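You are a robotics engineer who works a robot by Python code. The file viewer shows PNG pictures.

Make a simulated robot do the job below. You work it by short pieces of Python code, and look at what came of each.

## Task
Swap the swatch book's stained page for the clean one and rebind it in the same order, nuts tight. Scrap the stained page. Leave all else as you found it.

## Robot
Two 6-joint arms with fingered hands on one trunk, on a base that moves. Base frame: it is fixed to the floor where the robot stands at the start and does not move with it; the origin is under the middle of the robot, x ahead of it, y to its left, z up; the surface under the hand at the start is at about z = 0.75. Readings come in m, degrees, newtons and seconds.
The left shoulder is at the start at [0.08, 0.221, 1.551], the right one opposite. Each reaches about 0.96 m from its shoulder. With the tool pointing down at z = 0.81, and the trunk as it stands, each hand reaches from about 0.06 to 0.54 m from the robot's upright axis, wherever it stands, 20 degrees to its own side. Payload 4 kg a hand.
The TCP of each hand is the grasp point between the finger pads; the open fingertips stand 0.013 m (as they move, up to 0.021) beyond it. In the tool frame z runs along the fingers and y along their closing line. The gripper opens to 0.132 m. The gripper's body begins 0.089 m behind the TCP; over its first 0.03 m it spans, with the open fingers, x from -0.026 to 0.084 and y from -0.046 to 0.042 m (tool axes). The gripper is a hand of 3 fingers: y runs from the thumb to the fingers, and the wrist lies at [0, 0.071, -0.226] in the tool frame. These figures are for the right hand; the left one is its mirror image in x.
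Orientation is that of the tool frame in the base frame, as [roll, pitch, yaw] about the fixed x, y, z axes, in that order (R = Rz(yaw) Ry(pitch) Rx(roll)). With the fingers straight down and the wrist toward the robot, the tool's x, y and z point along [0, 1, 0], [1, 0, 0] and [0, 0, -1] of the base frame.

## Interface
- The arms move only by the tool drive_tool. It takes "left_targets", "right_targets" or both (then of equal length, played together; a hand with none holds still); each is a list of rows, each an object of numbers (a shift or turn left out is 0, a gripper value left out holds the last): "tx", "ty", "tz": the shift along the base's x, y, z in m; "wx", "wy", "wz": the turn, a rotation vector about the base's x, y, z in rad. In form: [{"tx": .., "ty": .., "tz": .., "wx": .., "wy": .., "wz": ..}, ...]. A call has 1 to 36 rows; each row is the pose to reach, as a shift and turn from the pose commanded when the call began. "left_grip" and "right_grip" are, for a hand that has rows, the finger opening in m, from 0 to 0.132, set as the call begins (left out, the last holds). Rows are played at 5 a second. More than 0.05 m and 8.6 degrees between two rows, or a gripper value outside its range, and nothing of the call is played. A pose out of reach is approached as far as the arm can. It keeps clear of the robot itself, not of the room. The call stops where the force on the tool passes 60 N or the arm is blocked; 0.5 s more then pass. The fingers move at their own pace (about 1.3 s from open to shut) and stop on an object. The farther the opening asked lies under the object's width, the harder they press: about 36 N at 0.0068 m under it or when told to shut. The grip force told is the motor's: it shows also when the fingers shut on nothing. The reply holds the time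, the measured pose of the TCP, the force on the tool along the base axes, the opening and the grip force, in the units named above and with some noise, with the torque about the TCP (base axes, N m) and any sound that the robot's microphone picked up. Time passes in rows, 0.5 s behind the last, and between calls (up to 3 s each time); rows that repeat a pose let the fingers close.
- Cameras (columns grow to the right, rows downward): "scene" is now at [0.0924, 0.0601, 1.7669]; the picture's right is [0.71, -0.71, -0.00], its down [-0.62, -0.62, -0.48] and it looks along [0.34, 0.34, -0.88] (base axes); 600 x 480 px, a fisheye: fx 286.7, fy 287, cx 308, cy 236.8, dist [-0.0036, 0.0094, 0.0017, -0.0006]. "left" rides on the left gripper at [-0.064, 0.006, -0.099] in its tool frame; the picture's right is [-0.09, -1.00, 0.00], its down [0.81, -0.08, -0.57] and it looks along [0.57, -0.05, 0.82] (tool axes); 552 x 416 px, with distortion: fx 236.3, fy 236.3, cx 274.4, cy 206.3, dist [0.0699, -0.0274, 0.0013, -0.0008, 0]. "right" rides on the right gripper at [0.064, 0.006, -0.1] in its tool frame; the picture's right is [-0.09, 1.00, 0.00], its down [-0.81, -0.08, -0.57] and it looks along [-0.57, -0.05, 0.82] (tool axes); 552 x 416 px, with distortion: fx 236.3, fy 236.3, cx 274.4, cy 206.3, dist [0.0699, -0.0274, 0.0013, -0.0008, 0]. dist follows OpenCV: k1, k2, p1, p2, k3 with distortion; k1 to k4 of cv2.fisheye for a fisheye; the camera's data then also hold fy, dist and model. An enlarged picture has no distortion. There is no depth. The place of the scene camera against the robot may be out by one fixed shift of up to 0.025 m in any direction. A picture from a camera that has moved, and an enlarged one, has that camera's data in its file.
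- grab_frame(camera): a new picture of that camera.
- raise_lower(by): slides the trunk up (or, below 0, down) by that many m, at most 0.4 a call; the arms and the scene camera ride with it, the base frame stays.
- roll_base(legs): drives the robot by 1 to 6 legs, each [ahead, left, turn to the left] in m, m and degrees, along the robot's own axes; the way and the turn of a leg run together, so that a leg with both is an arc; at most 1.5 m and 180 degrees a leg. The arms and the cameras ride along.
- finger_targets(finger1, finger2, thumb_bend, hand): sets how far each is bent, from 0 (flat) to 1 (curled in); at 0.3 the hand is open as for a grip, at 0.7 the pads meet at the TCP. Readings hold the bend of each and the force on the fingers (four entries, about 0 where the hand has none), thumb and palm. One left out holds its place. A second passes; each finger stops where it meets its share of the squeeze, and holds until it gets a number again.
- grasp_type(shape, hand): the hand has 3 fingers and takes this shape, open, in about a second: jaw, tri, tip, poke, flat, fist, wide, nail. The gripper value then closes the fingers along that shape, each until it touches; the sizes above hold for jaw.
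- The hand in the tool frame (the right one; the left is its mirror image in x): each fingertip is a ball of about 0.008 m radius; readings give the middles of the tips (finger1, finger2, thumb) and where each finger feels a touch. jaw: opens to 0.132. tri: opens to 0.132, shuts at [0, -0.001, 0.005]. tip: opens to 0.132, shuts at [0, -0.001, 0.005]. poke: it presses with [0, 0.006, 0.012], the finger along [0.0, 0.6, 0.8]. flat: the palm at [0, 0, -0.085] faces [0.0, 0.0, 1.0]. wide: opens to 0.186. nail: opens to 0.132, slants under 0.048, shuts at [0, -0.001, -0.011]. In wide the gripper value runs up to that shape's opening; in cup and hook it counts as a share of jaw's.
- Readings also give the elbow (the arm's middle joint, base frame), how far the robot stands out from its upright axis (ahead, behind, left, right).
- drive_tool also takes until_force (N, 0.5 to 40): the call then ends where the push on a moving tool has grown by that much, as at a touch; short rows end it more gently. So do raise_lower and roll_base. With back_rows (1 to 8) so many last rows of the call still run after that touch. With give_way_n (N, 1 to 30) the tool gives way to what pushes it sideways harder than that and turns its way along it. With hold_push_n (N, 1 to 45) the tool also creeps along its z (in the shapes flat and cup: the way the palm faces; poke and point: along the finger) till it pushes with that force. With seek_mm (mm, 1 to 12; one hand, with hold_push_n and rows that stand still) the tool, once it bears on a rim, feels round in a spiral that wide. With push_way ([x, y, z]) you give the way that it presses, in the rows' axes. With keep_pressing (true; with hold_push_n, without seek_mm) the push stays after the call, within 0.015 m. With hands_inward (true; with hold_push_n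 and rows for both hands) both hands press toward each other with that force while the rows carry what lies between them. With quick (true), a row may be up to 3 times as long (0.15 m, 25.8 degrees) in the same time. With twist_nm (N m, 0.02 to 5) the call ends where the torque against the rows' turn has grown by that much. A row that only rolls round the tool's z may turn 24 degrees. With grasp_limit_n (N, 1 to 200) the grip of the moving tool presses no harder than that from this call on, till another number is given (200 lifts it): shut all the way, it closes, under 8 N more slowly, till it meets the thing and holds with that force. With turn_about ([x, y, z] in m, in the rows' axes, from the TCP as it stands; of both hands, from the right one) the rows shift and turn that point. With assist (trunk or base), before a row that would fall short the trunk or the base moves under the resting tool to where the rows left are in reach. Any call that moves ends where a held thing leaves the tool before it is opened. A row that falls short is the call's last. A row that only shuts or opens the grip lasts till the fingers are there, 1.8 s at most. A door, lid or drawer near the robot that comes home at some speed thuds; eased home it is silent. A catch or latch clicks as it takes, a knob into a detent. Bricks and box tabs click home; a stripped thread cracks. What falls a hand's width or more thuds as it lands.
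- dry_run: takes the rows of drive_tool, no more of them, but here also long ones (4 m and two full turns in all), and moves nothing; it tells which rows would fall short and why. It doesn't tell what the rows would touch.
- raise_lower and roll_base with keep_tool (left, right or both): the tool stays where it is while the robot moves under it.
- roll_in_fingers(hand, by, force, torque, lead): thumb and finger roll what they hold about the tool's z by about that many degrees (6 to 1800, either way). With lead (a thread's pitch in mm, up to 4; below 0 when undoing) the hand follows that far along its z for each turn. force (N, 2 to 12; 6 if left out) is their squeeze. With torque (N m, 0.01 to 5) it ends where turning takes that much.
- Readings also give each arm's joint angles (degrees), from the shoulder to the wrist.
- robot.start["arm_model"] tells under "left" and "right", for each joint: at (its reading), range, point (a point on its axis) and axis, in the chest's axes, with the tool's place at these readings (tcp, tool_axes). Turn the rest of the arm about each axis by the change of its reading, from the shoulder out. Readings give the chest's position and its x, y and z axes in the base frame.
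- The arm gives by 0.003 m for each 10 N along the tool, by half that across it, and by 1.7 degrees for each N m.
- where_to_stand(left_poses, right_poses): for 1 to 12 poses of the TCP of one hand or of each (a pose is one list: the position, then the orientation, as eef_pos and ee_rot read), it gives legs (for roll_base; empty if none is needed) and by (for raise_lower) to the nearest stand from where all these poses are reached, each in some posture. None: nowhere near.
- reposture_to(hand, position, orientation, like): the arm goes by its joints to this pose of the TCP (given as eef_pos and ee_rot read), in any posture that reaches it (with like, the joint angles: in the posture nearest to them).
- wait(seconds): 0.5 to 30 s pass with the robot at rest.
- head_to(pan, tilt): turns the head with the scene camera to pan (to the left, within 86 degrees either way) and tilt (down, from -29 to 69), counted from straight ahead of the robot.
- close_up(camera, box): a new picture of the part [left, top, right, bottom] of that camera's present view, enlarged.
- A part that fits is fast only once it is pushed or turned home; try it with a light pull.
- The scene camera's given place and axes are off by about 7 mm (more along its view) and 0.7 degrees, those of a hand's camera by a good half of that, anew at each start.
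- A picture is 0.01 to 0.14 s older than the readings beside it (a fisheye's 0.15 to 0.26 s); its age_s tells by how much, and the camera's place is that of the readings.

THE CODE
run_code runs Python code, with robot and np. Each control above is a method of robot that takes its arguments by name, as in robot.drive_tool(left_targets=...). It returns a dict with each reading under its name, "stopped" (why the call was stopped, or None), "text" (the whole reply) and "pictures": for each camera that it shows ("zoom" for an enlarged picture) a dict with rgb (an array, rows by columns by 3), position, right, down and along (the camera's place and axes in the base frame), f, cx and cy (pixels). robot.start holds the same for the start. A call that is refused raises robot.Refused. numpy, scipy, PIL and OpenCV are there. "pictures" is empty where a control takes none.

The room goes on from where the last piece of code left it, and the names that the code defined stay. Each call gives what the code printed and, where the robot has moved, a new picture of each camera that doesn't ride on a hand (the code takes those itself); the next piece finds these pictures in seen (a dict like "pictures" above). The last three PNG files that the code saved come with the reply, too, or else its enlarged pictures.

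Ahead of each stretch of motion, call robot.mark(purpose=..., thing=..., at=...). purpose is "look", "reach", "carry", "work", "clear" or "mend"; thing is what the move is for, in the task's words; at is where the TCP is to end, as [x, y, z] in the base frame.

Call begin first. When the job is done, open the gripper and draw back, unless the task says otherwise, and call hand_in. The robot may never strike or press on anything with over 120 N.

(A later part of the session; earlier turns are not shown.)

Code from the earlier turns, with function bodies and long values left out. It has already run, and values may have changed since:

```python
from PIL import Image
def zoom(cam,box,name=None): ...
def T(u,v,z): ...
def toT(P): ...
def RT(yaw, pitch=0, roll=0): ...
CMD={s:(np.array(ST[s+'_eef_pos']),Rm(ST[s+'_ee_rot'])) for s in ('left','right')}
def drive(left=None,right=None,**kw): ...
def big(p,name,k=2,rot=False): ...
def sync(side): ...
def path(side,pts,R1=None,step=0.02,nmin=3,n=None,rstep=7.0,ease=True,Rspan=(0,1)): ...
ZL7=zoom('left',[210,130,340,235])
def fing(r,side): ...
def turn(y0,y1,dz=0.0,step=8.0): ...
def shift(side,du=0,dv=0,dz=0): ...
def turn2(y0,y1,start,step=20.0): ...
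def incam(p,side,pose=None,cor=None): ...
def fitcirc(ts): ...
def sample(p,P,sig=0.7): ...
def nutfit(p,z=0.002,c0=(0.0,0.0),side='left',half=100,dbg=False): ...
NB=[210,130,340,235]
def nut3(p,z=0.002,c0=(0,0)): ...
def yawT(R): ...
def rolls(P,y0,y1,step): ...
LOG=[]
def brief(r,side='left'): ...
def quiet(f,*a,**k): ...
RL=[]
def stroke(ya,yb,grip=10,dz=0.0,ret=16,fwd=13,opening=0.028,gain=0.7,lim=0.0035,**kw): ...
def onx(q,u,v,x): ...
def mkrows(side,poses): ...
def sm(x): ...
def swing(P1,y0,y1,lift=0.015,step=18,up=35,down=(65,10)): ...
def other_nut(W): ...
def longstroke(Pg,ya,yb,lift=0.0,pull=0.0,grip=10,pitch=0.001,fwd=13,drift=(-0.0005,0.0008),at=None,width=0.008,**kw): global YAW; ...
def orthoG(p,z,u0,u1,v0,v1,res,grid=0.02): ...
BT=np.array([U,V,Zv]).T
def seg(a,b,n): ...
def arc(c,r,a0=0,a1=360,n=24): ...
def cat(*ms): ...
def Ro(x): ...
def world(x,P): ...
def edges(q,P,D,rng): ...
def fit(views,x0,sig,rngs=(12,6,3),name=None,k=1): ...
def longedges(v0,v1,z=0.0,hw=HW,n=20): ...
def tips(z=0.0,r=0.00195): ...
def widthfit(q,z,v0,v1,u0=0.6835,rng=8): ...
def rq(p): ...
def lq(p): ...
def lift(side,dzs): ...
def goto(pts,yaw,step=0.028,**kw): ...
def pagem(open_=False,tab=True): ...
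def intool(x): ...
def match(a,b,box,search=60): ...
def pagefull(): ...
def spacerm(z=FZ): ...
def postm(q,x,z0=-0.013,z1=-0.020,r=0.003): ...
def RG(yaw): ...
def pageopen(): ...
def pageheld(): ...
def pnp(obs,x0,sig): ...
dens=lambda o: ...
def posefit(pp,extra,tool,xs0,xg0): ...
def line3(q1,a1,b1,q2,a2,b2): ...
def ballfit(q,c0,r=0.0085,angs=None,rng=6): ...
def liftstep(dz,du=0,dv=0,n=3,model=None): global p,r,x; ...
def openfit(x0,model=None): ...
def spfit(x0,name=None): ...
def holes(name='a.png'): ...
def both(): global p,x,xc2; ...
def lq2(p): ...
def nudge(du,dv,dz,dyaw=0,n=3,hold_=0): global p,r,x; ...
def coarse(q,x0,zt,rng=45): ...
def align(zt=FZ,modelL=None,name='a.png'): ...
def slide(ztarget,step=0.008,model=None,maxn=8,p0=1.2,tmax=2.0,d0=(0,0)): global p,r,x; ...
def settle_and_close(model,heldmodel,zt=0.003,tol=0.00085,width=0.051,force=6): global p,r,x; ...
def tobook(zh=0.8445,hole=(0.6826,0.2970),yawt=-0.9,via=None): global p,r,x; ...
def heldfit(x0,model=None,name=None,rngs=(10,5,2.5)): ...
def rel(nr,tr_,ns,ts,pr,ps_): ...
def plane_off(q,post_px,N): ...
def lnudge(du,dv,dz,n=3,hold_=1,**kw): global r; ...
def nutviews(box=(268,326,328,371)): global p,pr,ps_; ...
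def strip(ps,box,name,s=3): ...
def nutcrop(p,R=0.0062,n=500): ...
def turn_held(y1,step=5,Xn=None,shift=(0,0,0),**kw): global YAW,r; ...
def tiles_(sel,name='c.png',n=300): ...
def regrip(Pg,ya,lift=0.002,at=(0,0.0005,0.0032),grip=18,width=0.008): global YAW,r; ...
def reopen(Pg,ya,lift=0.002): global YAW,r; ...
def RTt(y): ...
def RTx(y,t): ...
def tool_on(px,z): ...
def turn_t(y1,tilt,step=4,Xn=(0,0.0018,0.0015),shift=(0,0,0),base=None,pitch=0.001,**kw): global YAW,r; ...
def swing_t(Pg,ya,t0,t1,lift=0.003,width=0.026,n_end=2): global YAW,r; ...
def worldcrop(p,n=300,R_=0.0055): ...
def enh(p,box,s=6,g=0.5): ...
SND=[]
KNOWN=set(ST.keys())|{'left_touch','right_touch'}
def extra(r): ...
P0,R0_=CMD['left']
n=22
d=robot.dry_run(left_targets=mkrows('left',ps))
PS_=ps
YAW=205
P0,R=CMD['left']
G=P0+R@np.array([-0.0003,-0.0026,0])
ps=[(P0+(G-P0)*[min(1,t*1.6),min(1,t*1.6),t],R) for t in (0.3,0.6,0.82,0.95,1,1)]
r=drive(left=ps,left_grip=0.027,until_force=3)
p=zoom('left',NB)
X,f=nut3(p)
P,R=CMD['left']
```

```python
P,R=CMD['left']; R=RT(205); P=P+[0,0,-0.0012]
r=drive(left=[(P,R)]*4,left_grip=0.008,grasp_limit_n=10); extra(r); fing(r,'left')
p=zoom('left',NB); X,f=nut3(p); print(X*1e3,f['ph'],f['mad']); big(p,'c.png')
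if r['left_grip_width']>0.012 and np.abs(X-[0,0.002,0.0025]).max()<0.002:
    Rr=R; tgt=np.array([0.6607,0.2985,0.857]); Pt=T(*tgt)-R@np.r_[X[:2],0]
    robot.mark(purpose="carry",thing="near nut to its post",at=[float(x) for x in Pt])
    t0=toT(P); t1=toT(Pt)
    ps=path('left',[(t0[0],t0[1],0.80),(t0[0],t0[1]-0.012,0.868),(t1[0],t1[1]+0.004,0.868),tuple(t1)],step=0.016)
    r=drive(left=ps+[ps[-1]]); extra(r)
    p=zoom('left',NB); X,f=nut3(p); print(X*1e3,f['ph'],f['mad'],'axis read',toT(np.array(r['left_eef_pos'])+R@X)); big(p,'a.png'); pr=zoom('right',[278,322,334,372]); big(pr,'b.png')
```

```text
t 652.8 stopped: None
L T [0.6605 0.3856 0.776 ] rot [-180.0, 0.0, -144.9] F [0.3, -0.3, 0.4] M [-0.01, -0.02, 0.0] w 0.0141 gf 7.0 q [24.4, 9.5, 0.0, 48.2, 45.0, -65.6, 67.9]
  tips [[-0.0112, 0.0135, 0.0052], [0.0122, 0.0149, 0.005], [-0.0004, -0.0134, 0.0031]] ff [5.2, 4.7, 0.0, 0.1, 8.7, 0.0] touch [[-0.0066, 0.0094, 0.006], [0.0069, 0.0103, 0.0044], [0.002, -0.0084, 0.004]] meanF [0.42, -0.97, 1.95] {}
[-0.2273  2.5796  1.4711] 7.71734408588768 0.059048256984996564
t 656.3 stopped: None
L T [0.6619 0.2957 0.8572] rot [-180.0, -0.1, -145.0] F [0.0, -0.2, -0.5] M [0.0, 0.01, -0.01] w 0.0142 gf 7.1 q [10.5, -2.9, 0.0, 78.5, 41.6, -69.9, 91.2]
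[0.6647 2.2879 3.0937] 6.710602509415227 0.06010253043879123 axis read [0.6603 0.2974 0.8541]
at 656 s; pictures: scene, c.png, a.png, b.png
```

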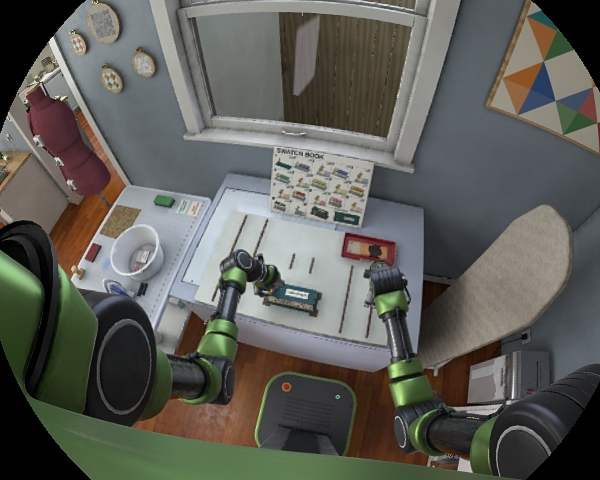

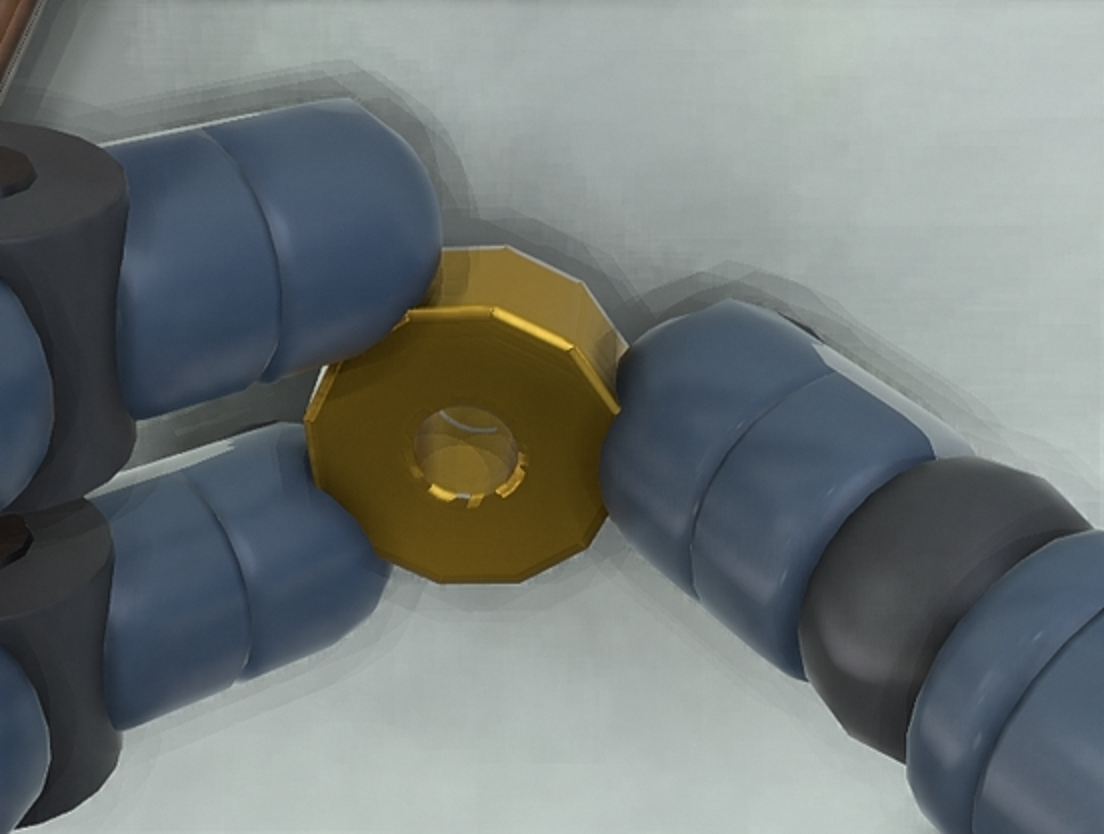

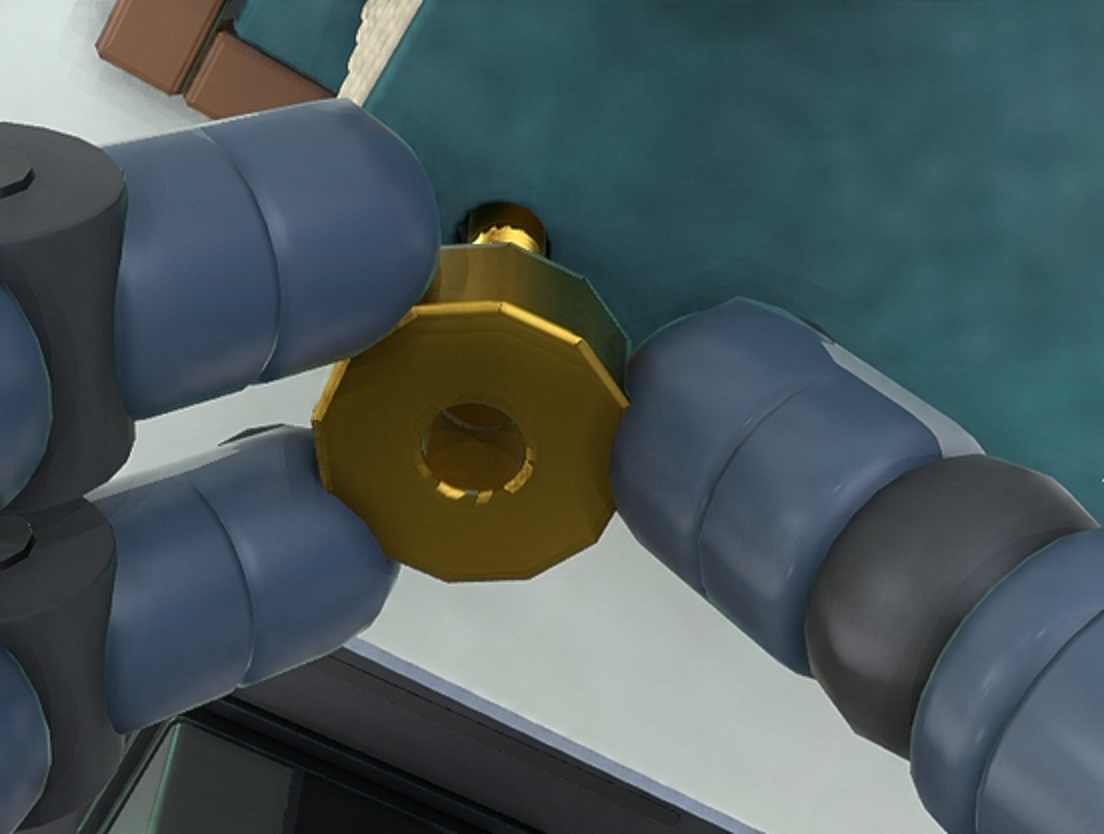

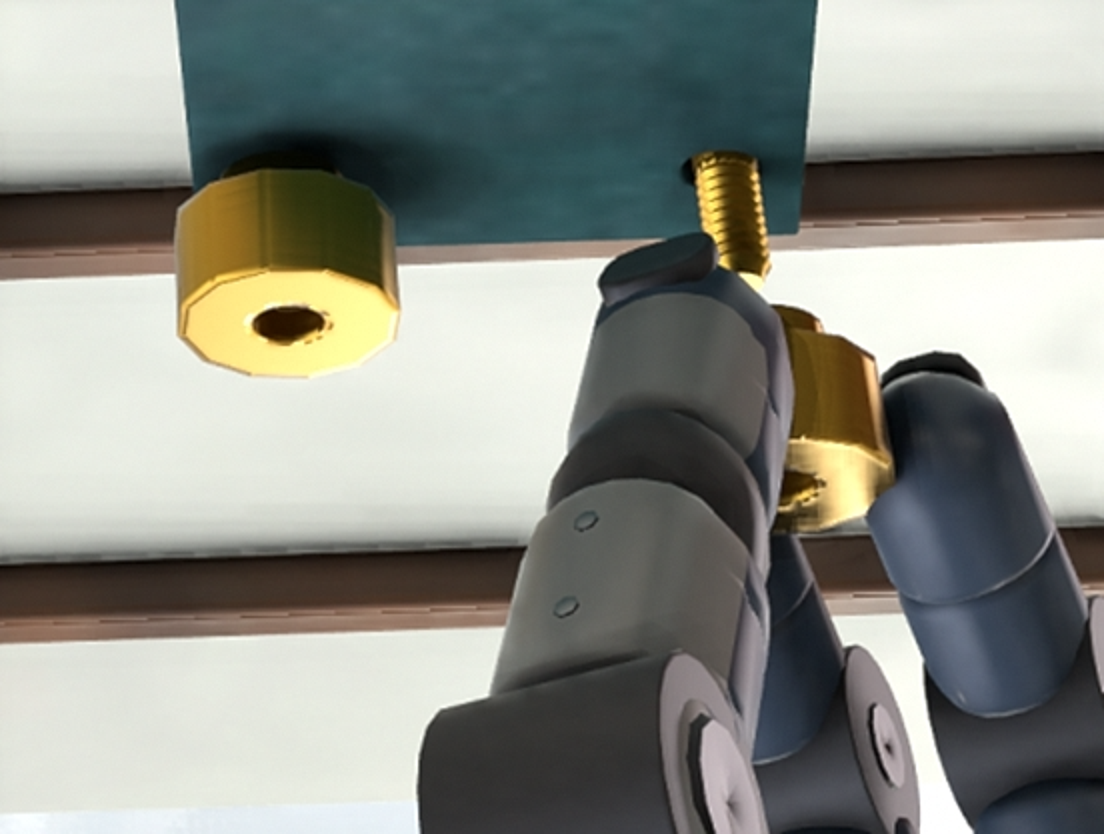

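```python
def rayT(p,x,y):
    d=np.array(p['along'])+np.array(p['right'])*(x/2-p['cx'])/p['f']+np.array(p['down'])*(y/2-p['cy'])/p['f']; return toT(np.array(p['position'])),BT.T@d
def onvT(p,x,y,v):
    o,d=rayT(p,x,y); return o+d*(v-o[1])/d[1]
print('post base',onvT(pr,725,170,0.2985),'tip',onvT(pr,741,277,0.2985),'nut',onvT(pr,783,487,0.2985),'collar R edge',onvT(pr,823,325,0.2985),'body R',onvT(pr,893,480,0.2985))
print('far nut top',onvT(pr,289,323,0.2985),'R',onvT(pr,400,315,0.2985),'L',onvT(pr,178,320,0.2985))
q=f['q']
for zc in (0.0301,0.031,0.032):
    A=tool_on((511/2,256/2),zc); H=tool_on((504/2,238/2),zc); print(zc,'post in tool',A*1e3,'hole',H*1e3,'nut-post (u,v)',(BT.T@(R@(X-A)))[:2]*1e3)
Image.fromarray(p['rgb']).crop((215,85,295,145)).resize((1120,840),Image.BICUBIC).save('a.png')
```

```text
post base [0.663  0.2985 0.8275] tip [0.6629 0.2985 0.8375] nut [0.6618 0.2985 0.856 ] collar R edge [0.656  0.2985 0.8421] body R [0.6519 0.2985 0.8557]
far nut top [0.7052 0.2985 0.8399] R [0.6948 0.2985 0.8396] L [0.7156 0.2985 0.8392]
0.0301 post in tool [-0.0134  0.5198 30.1   ] hole [-1.3924  1.1492 30.1   ] nut-post (u,v) [-1.3618  1.3159]
0.031 post in tool [ 0.3978  0.5004 31.    ] hole [-0.9908  1.1342 31.    ] nut-post (u,v) [-0.9973  1.5072]
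0.032 post in tool [ 0.8548  0.4789 32.    ] hole [-0.5445  1.1175 32.    ] nut-post (u,v) [-0.5923  1.7199]
at 656 s; pictures: a.png
```

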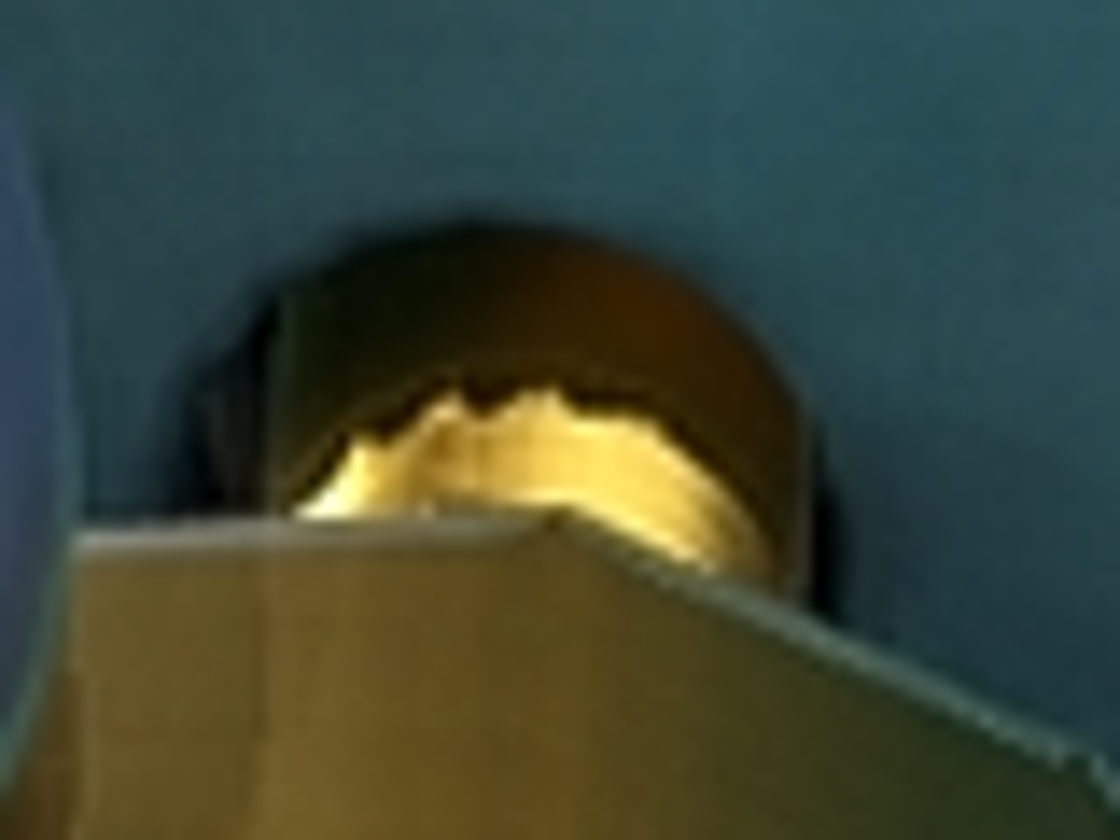

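```python
def nearviews():
    global pr,p,X,f,q
    pr=zoom('right',[300,326,332,360]); big(pr,'b.png'); p=zoom('left',NB); X,f=nut3(p); q=f['q']; big(p,'a.png'); print('nut tool',X*1e3,'ph %.1f mad %.3f'%(f['ph'],f['mad']))
lnudge(0.0010,-0.0012,-0.0040,n=4,hold_=2,until_force=3); extra(r)
nearviews()
```

```text
None cmd [0.6626 0.2949 0.853 ] read [0.664  0.2953 0.8526] F [-0.12  0.36 -0.42] w 0.0139
nut tool [0.8941 2.2259 3.4385] ph 6.5 mad 0.050
at 658 s; pictures: scene, b.png, a.png
```

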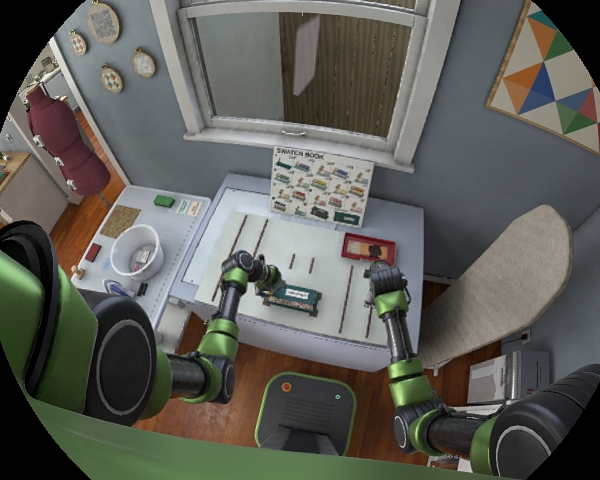

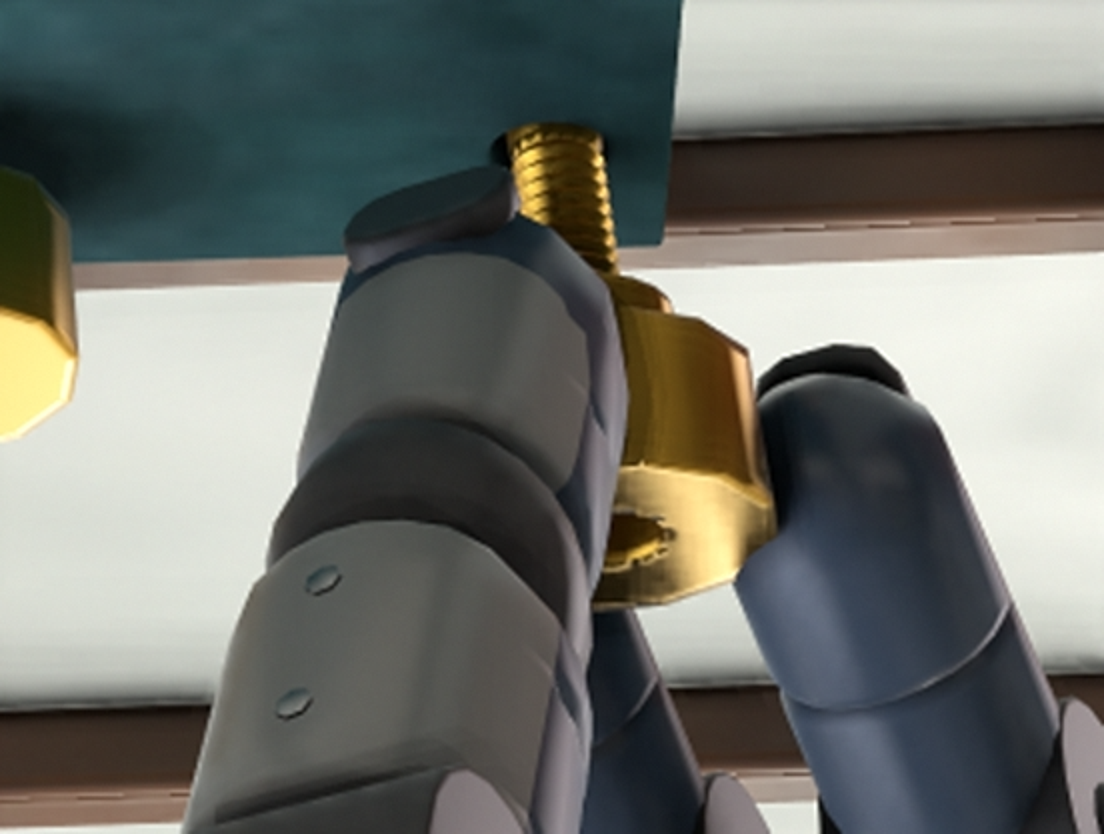

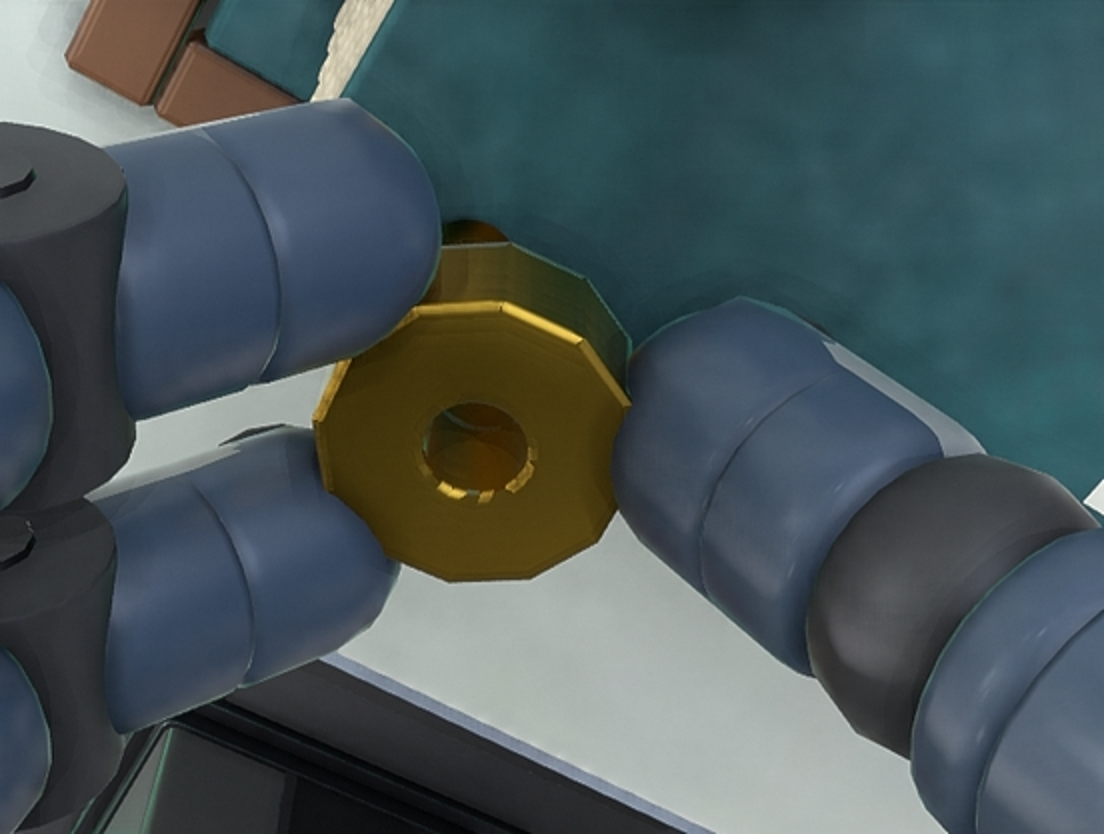

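```python
print('post R edge',onvT(pr,615,250,0.2985),onvT(pr,604,150,0.2985),'post L',onvT(pr,511,150,0.2985),'collar R',onvT(pr,672,303,0.2985),'body R',onvT(pr,777,525,0.2985),'hole R',onvT(pr,664,540,0.2985))
R=CMD['left'][1]
for zc in (0.0265,0.0275):
    H=tool_on((472/2,257/2),zc); A=H+[0.0009,-0.0006,0]; print(zc,'hole',H*1e3,'nut-post (u,v)',(BT.T@(R@(X-A)))[:2]*1e3, 'dy',(X-A)[1]*1e3)
```

```text
post R edge [0.6601 0.2985 0.834 ] [0.6598 0.2985 0.8276] post L [0.6658 0.2985 0.8273] collar R [0.657  0.2985 0.8375] body R [0.6526 0.2985 0.8511] hole R [0.6596 0.2985 0.8517]
0.0265 hole [-1.3212  3.3851 26.5   ] nut-post (u,v) [-0.9556 -1.0627] dy -0.5592384787122938
0.0275 hole [-0.8616  3.3858 27.5   ] nut-post (u,v) [-0.5388 -0.8691] dy -0.5599167074020776
at 658 s; pictures: none, as the robot has not moved
```

```python
lnudge(0.0,0.0003,-0.0052,n=6,hold_=2,until_force=3); extra(r)
nearviews(); print('top',r['left_eef_pos'][2]-X[2]); NL=[('set',p)]; NR=[zoom('right',[278,322,334,362])]
```

```text
None cmd [0.6626 0.2952 0.8478] read [0.6639 0.2966 0.8485] F [-1.01  0.61 -0.6 ] w 0.0137
nut tool [1.2764 2.1012 3.8534] ph 7.2 mad 0.030
top 0.844646613247836
at 660 s; pictures: scene, b.png, a.png
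```

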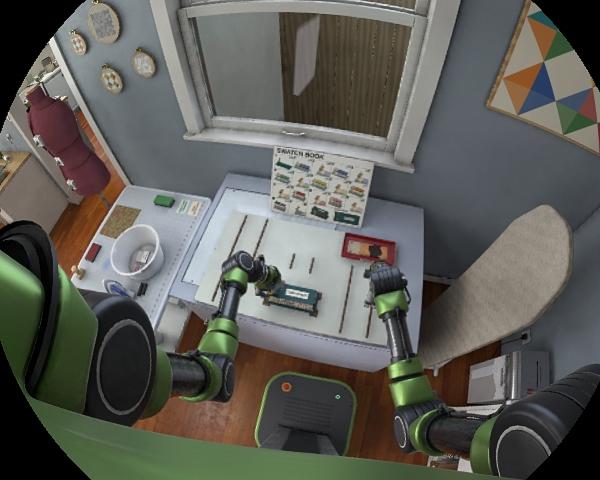

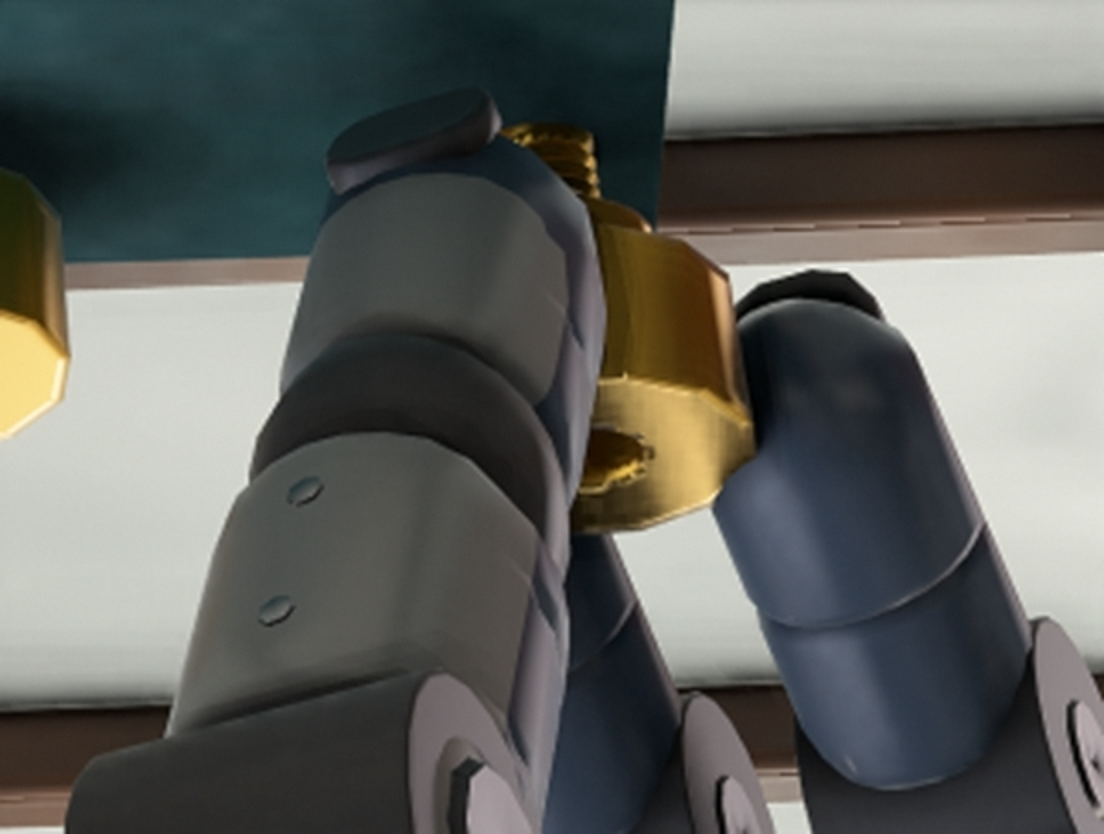

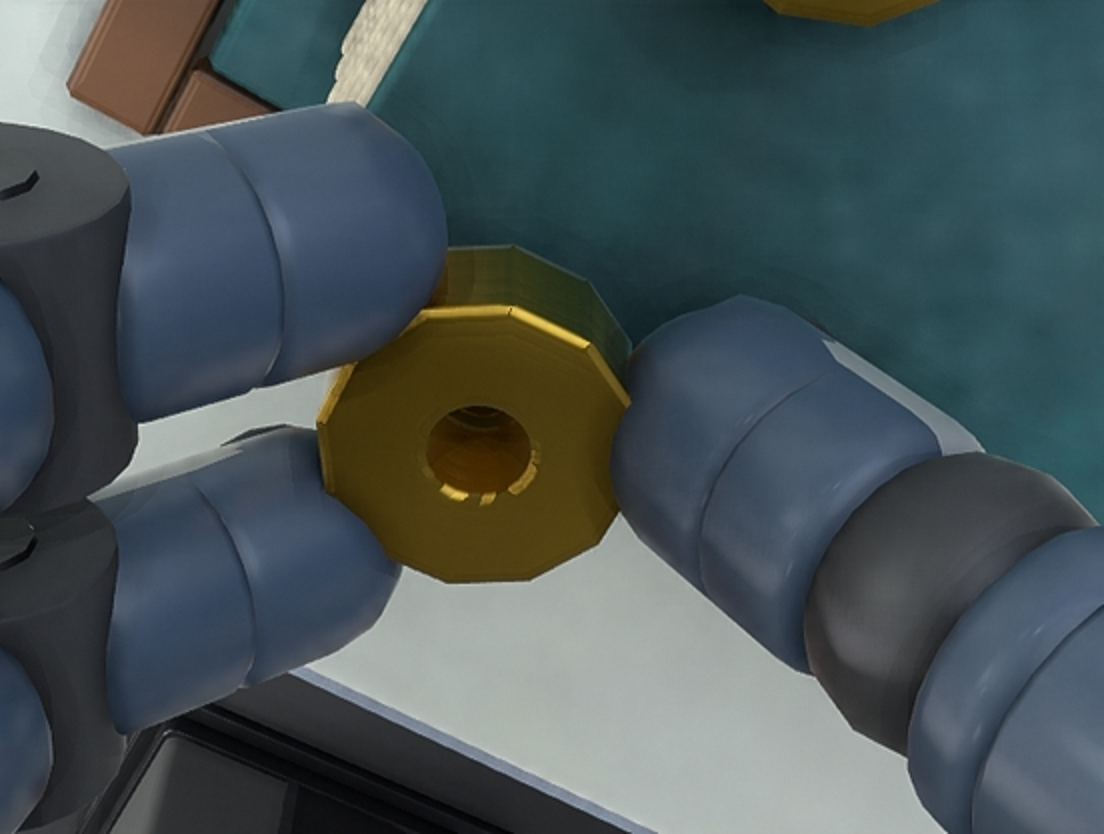

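```python
P,R=CMD['left']; P=P+T(-0.0002,0.0003,0)
Xn=np.array([0.0006,0.0023,0.0]); AX=P+R@Xn; print(toT(AX))
robot.mark(purpose="work",thing="screw near nut on",at=[float(x) for x in AX])
n=32; ys=205+(-52-205)*np.arange(1,n+1)/n; dr=T(0.0006,0.0002,0)
ps=[(P,R)]+[(AX+dr*(i+1)/n-RT(y)@Xn,RT(y)) for i,y in enumerate(ys)]
r=drive(left=ps,hold_push_n=2,twist_nm=0.13); extra(r); fing(r,'left')
YAW=(yawT(CMD['left'][1])+90)%360-90; print(YAW)
nearviews(); P,R=CMD['left']; print(toT(P+R@X)); NL.append(('1',p)); NR.append(zoom('right',[278,322,334,362]))
```

```text
[0.6609 0.2973 0.8478]
t 666.8 stopped: None
L T [0.6634 0.2991 0.8471] rot [179.9, -0.1, -42.0] F [0.5, -1.7, 1.5] M [0.0, 0.02, 0.06] w 0.012 gf 9.4 q [-7.6, -6.5, 0.0, 80.3, -36.7, -49.4, -116.5]
  tips [[-0.0112, 0.0135, 0.0052], [0.0124, 0.013, 0.004], [0.0, -0.0142, 0.0036]] ff [5.9, 5.9, 0.1, 0.0, 7.5, 0.0] touch [[-0.0073, 0.0084, 0.0056], [0.0068, 0.0105, 0.0037], [0.0014, -0.008, 0.0041]] meanF None {}
-52.0
nut tool [1.0565 2.5847 3.3624] ph 12.4 mad 0.025
[0.662  0.2967 0.8437]
at 667 s; pictures: scene, b.png, a.png
```

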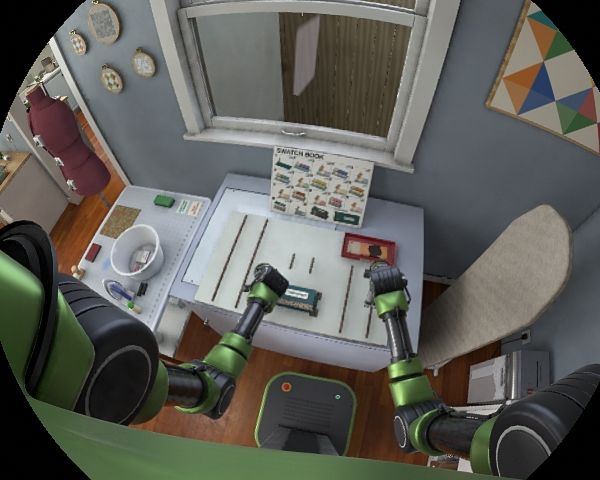

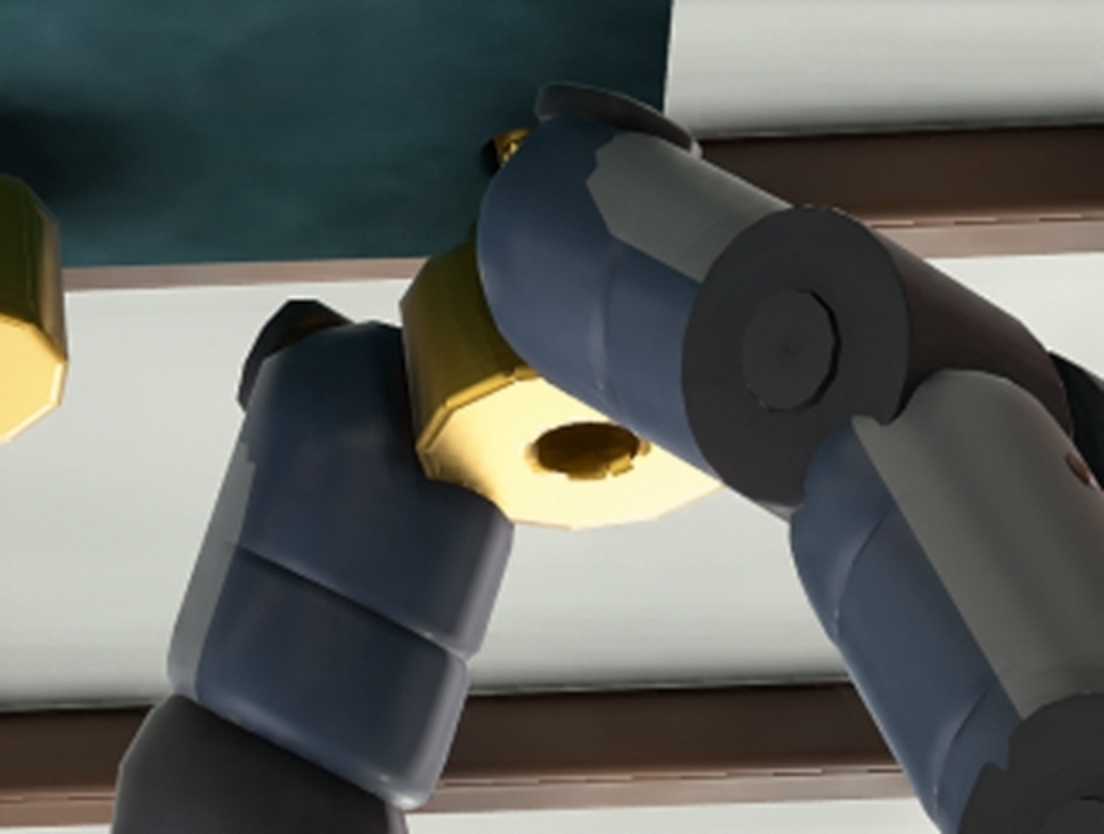

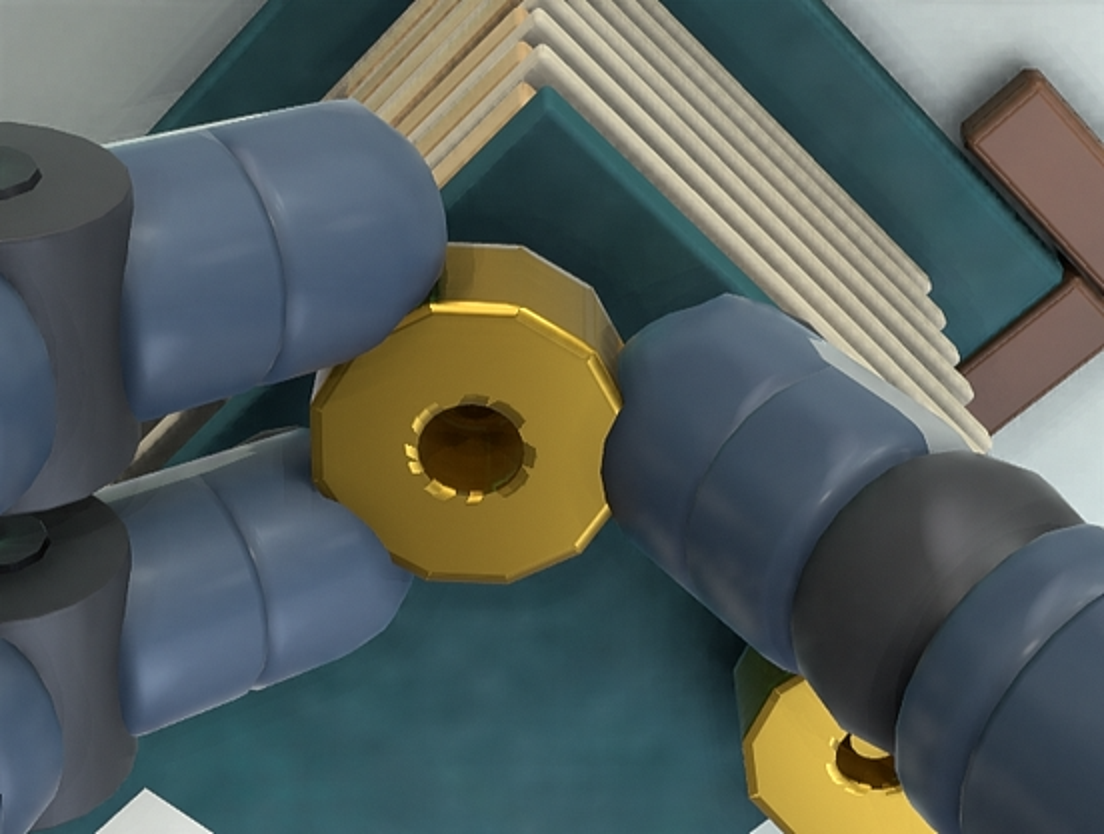

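```python
_drive0=drive
def drive(left=None,right=None,**kw):
    r=_drive0(left=left,right=right,**kw)
    e={k:r[k] for k in r if k not in KNOWN and not k.startswith('stopped')}
    if e: SND.append((r['t'],e))
    return r
Pg=T(0.6615,0.2968,0.8464); n1=len(RL); l1=len(LOG)
robot.mark(purpose="work",thing="screw near nut down",at=[float(x) for x in Pg])
for k in range(2):
    Pg2=longstroke(Pg,208,-55,lift=0.011,at=(0,0.0005,0.0026),grip=10,drift=(-0.0006,0.0),twist_nm=0.13)
    print(Pg2 if Pg2 is None else toT(Pg2))
    if Pg2 is None: break
    Pg=Pg2+[0,0,-0.0002]
print(SND)
big(RL[-1],'b.png'); big(LOG[-1][1],'a.png')
tiles_([('orig',ZL7),('1',NL[1][1])]+[(str(i),LOG[i][1]) for i in range(l1,len(LOG)) if LOG[i][0] is None])
```

```text
free: nut tool [0.9073 0.8448 1.8542] world [0.6603 0.2971 0.8445] ph 2.9 mad 0.016 F 0.8 None
   held: nut tool [-0.3498  1.7462  2.5752] ph 25.5 F [0.9, -1.2, -0.1] Mz 0.08 w 0.0144 gf 10.0 None t 677.6 tips y [0.0137, 0.0118, -0.015]
[0.6608 0.2967 0.8464]
free: nut tool [0.7202 0.5318 1.9978] world [0.6599 0.2968 0.8442] ph 18.5 mad 0.014 F 1.0 None
   held: nut tool [0.5352 1.8704 2.391 ] ph 8.9 F [2.3, 0.1, -0.2] Mz 0.05 w 0.0143 gf 10.3 None t 688.1 tips y [0.0132, 0.012, -0.0152]
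[0.6604 0.2965 0.8461]
[]
at 688 s; pictures: scene, b.png, a.png, c.png
```

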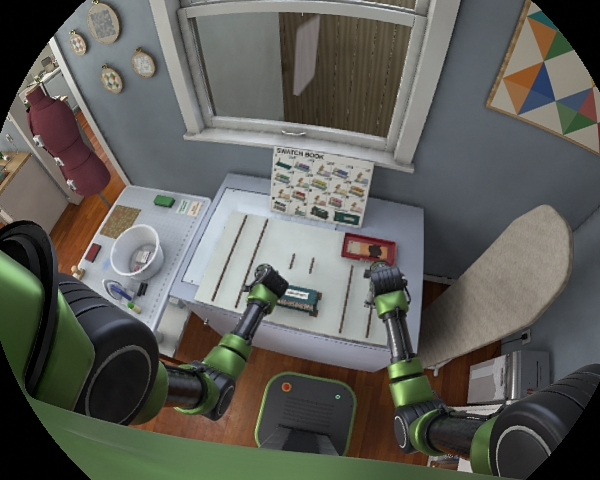

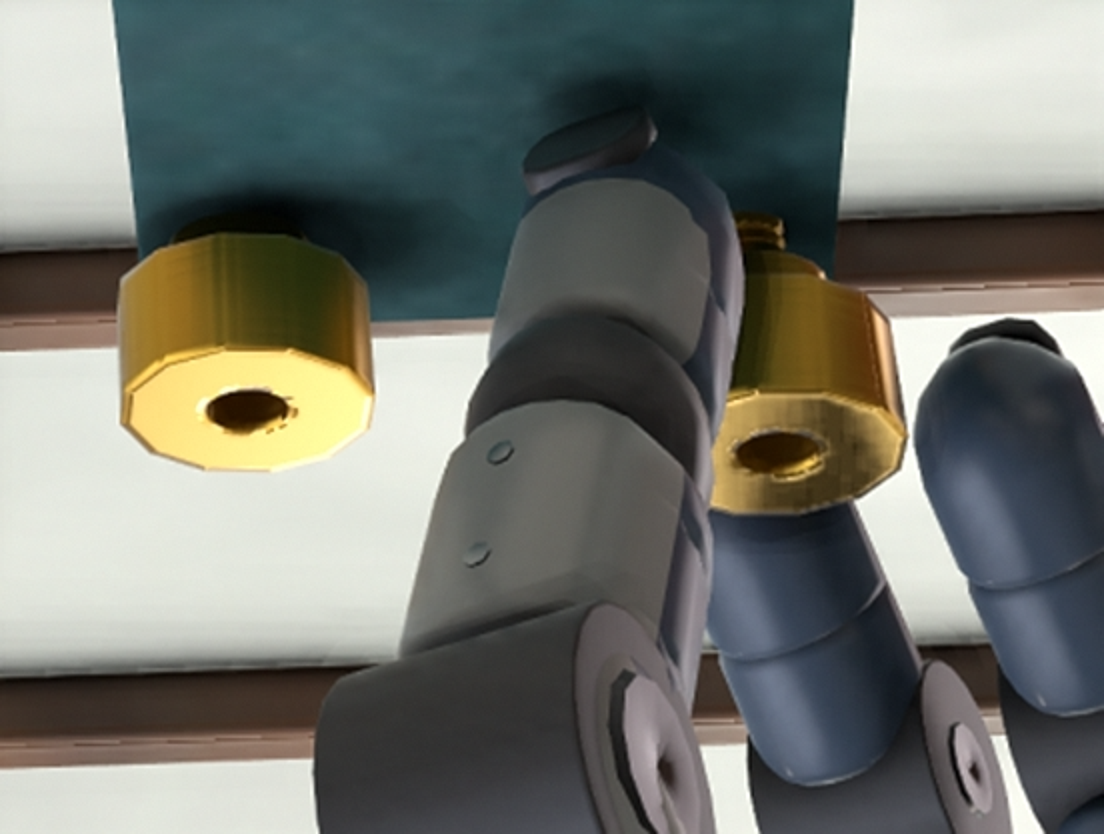

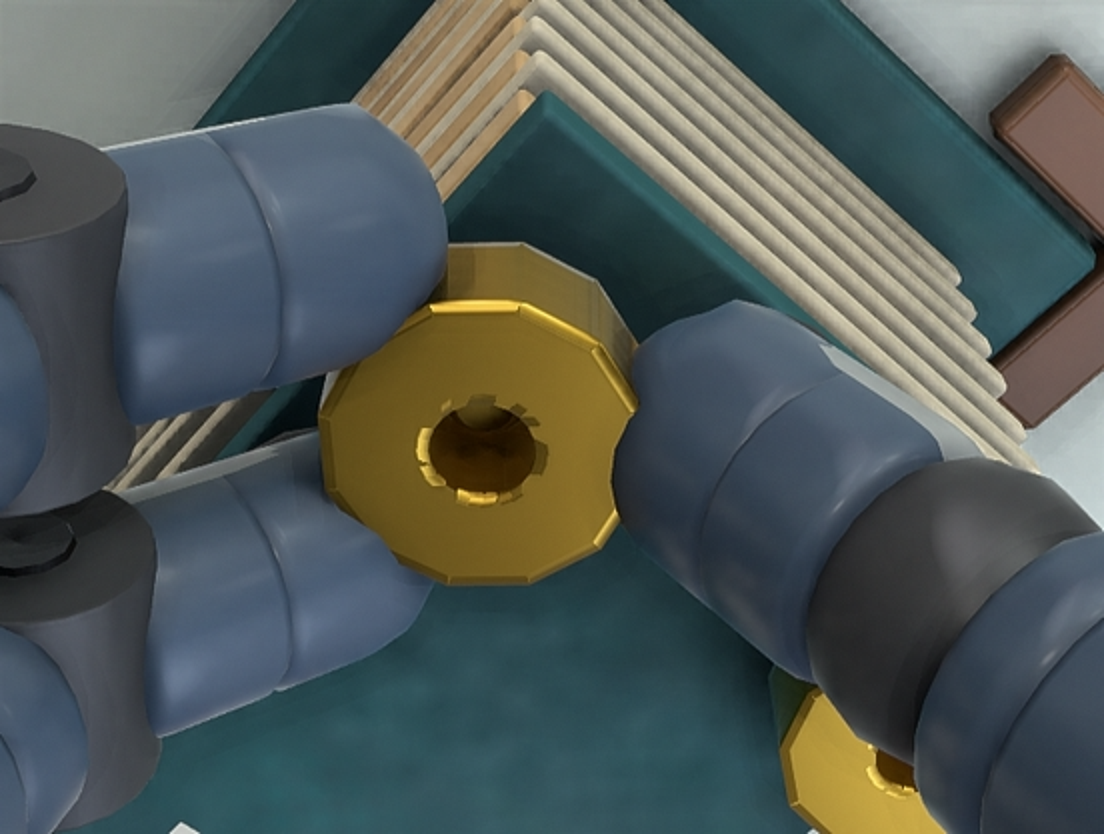

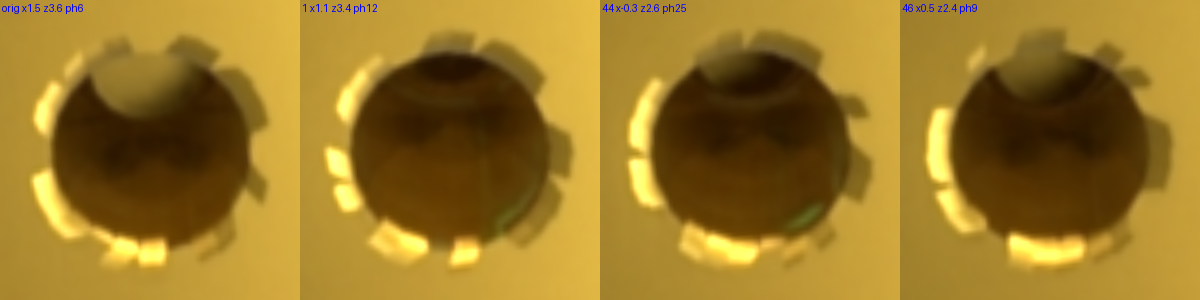

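```python
Pg=Pg2+T(0.0005,0,-0.0005)
Pg2=longstroke(Pg,208,-55,lift=0.011,at=(0,0.0005,0.0024),grip=10,drift=(-0.0009,0.0),twist_nm=0.11)
print(Pg2 if Pg2 is None else toT(Pg2),SND)
big(RL[-1],'b.png'); big(LOG[-1][1],'a.png')
tiles_([('orig',ZL7)]+[(str(i),LOG[i][1]) for i in range(l1,len(LOG)) if LOG[i][0] is None])
```

```text
free: nut tool [-0.0385 -0.4908  3.3292] world [0.6611 0.2961 0.8423] ph 1.8 mad 0.016 F 0.1 None
   held: nut tool [0.086  1.2735 1.0787] ph 27.2 F [1.0, 1.0, 1.3] Mz 0.02 w 0.011 gf 10.3 None t 698.0 tips y [0.0111, 0.0087, -0.0131]
[0.6612 0.2959 0.8439] []
at 698 s; pictures: scene, b.png, a.png, c.png
```

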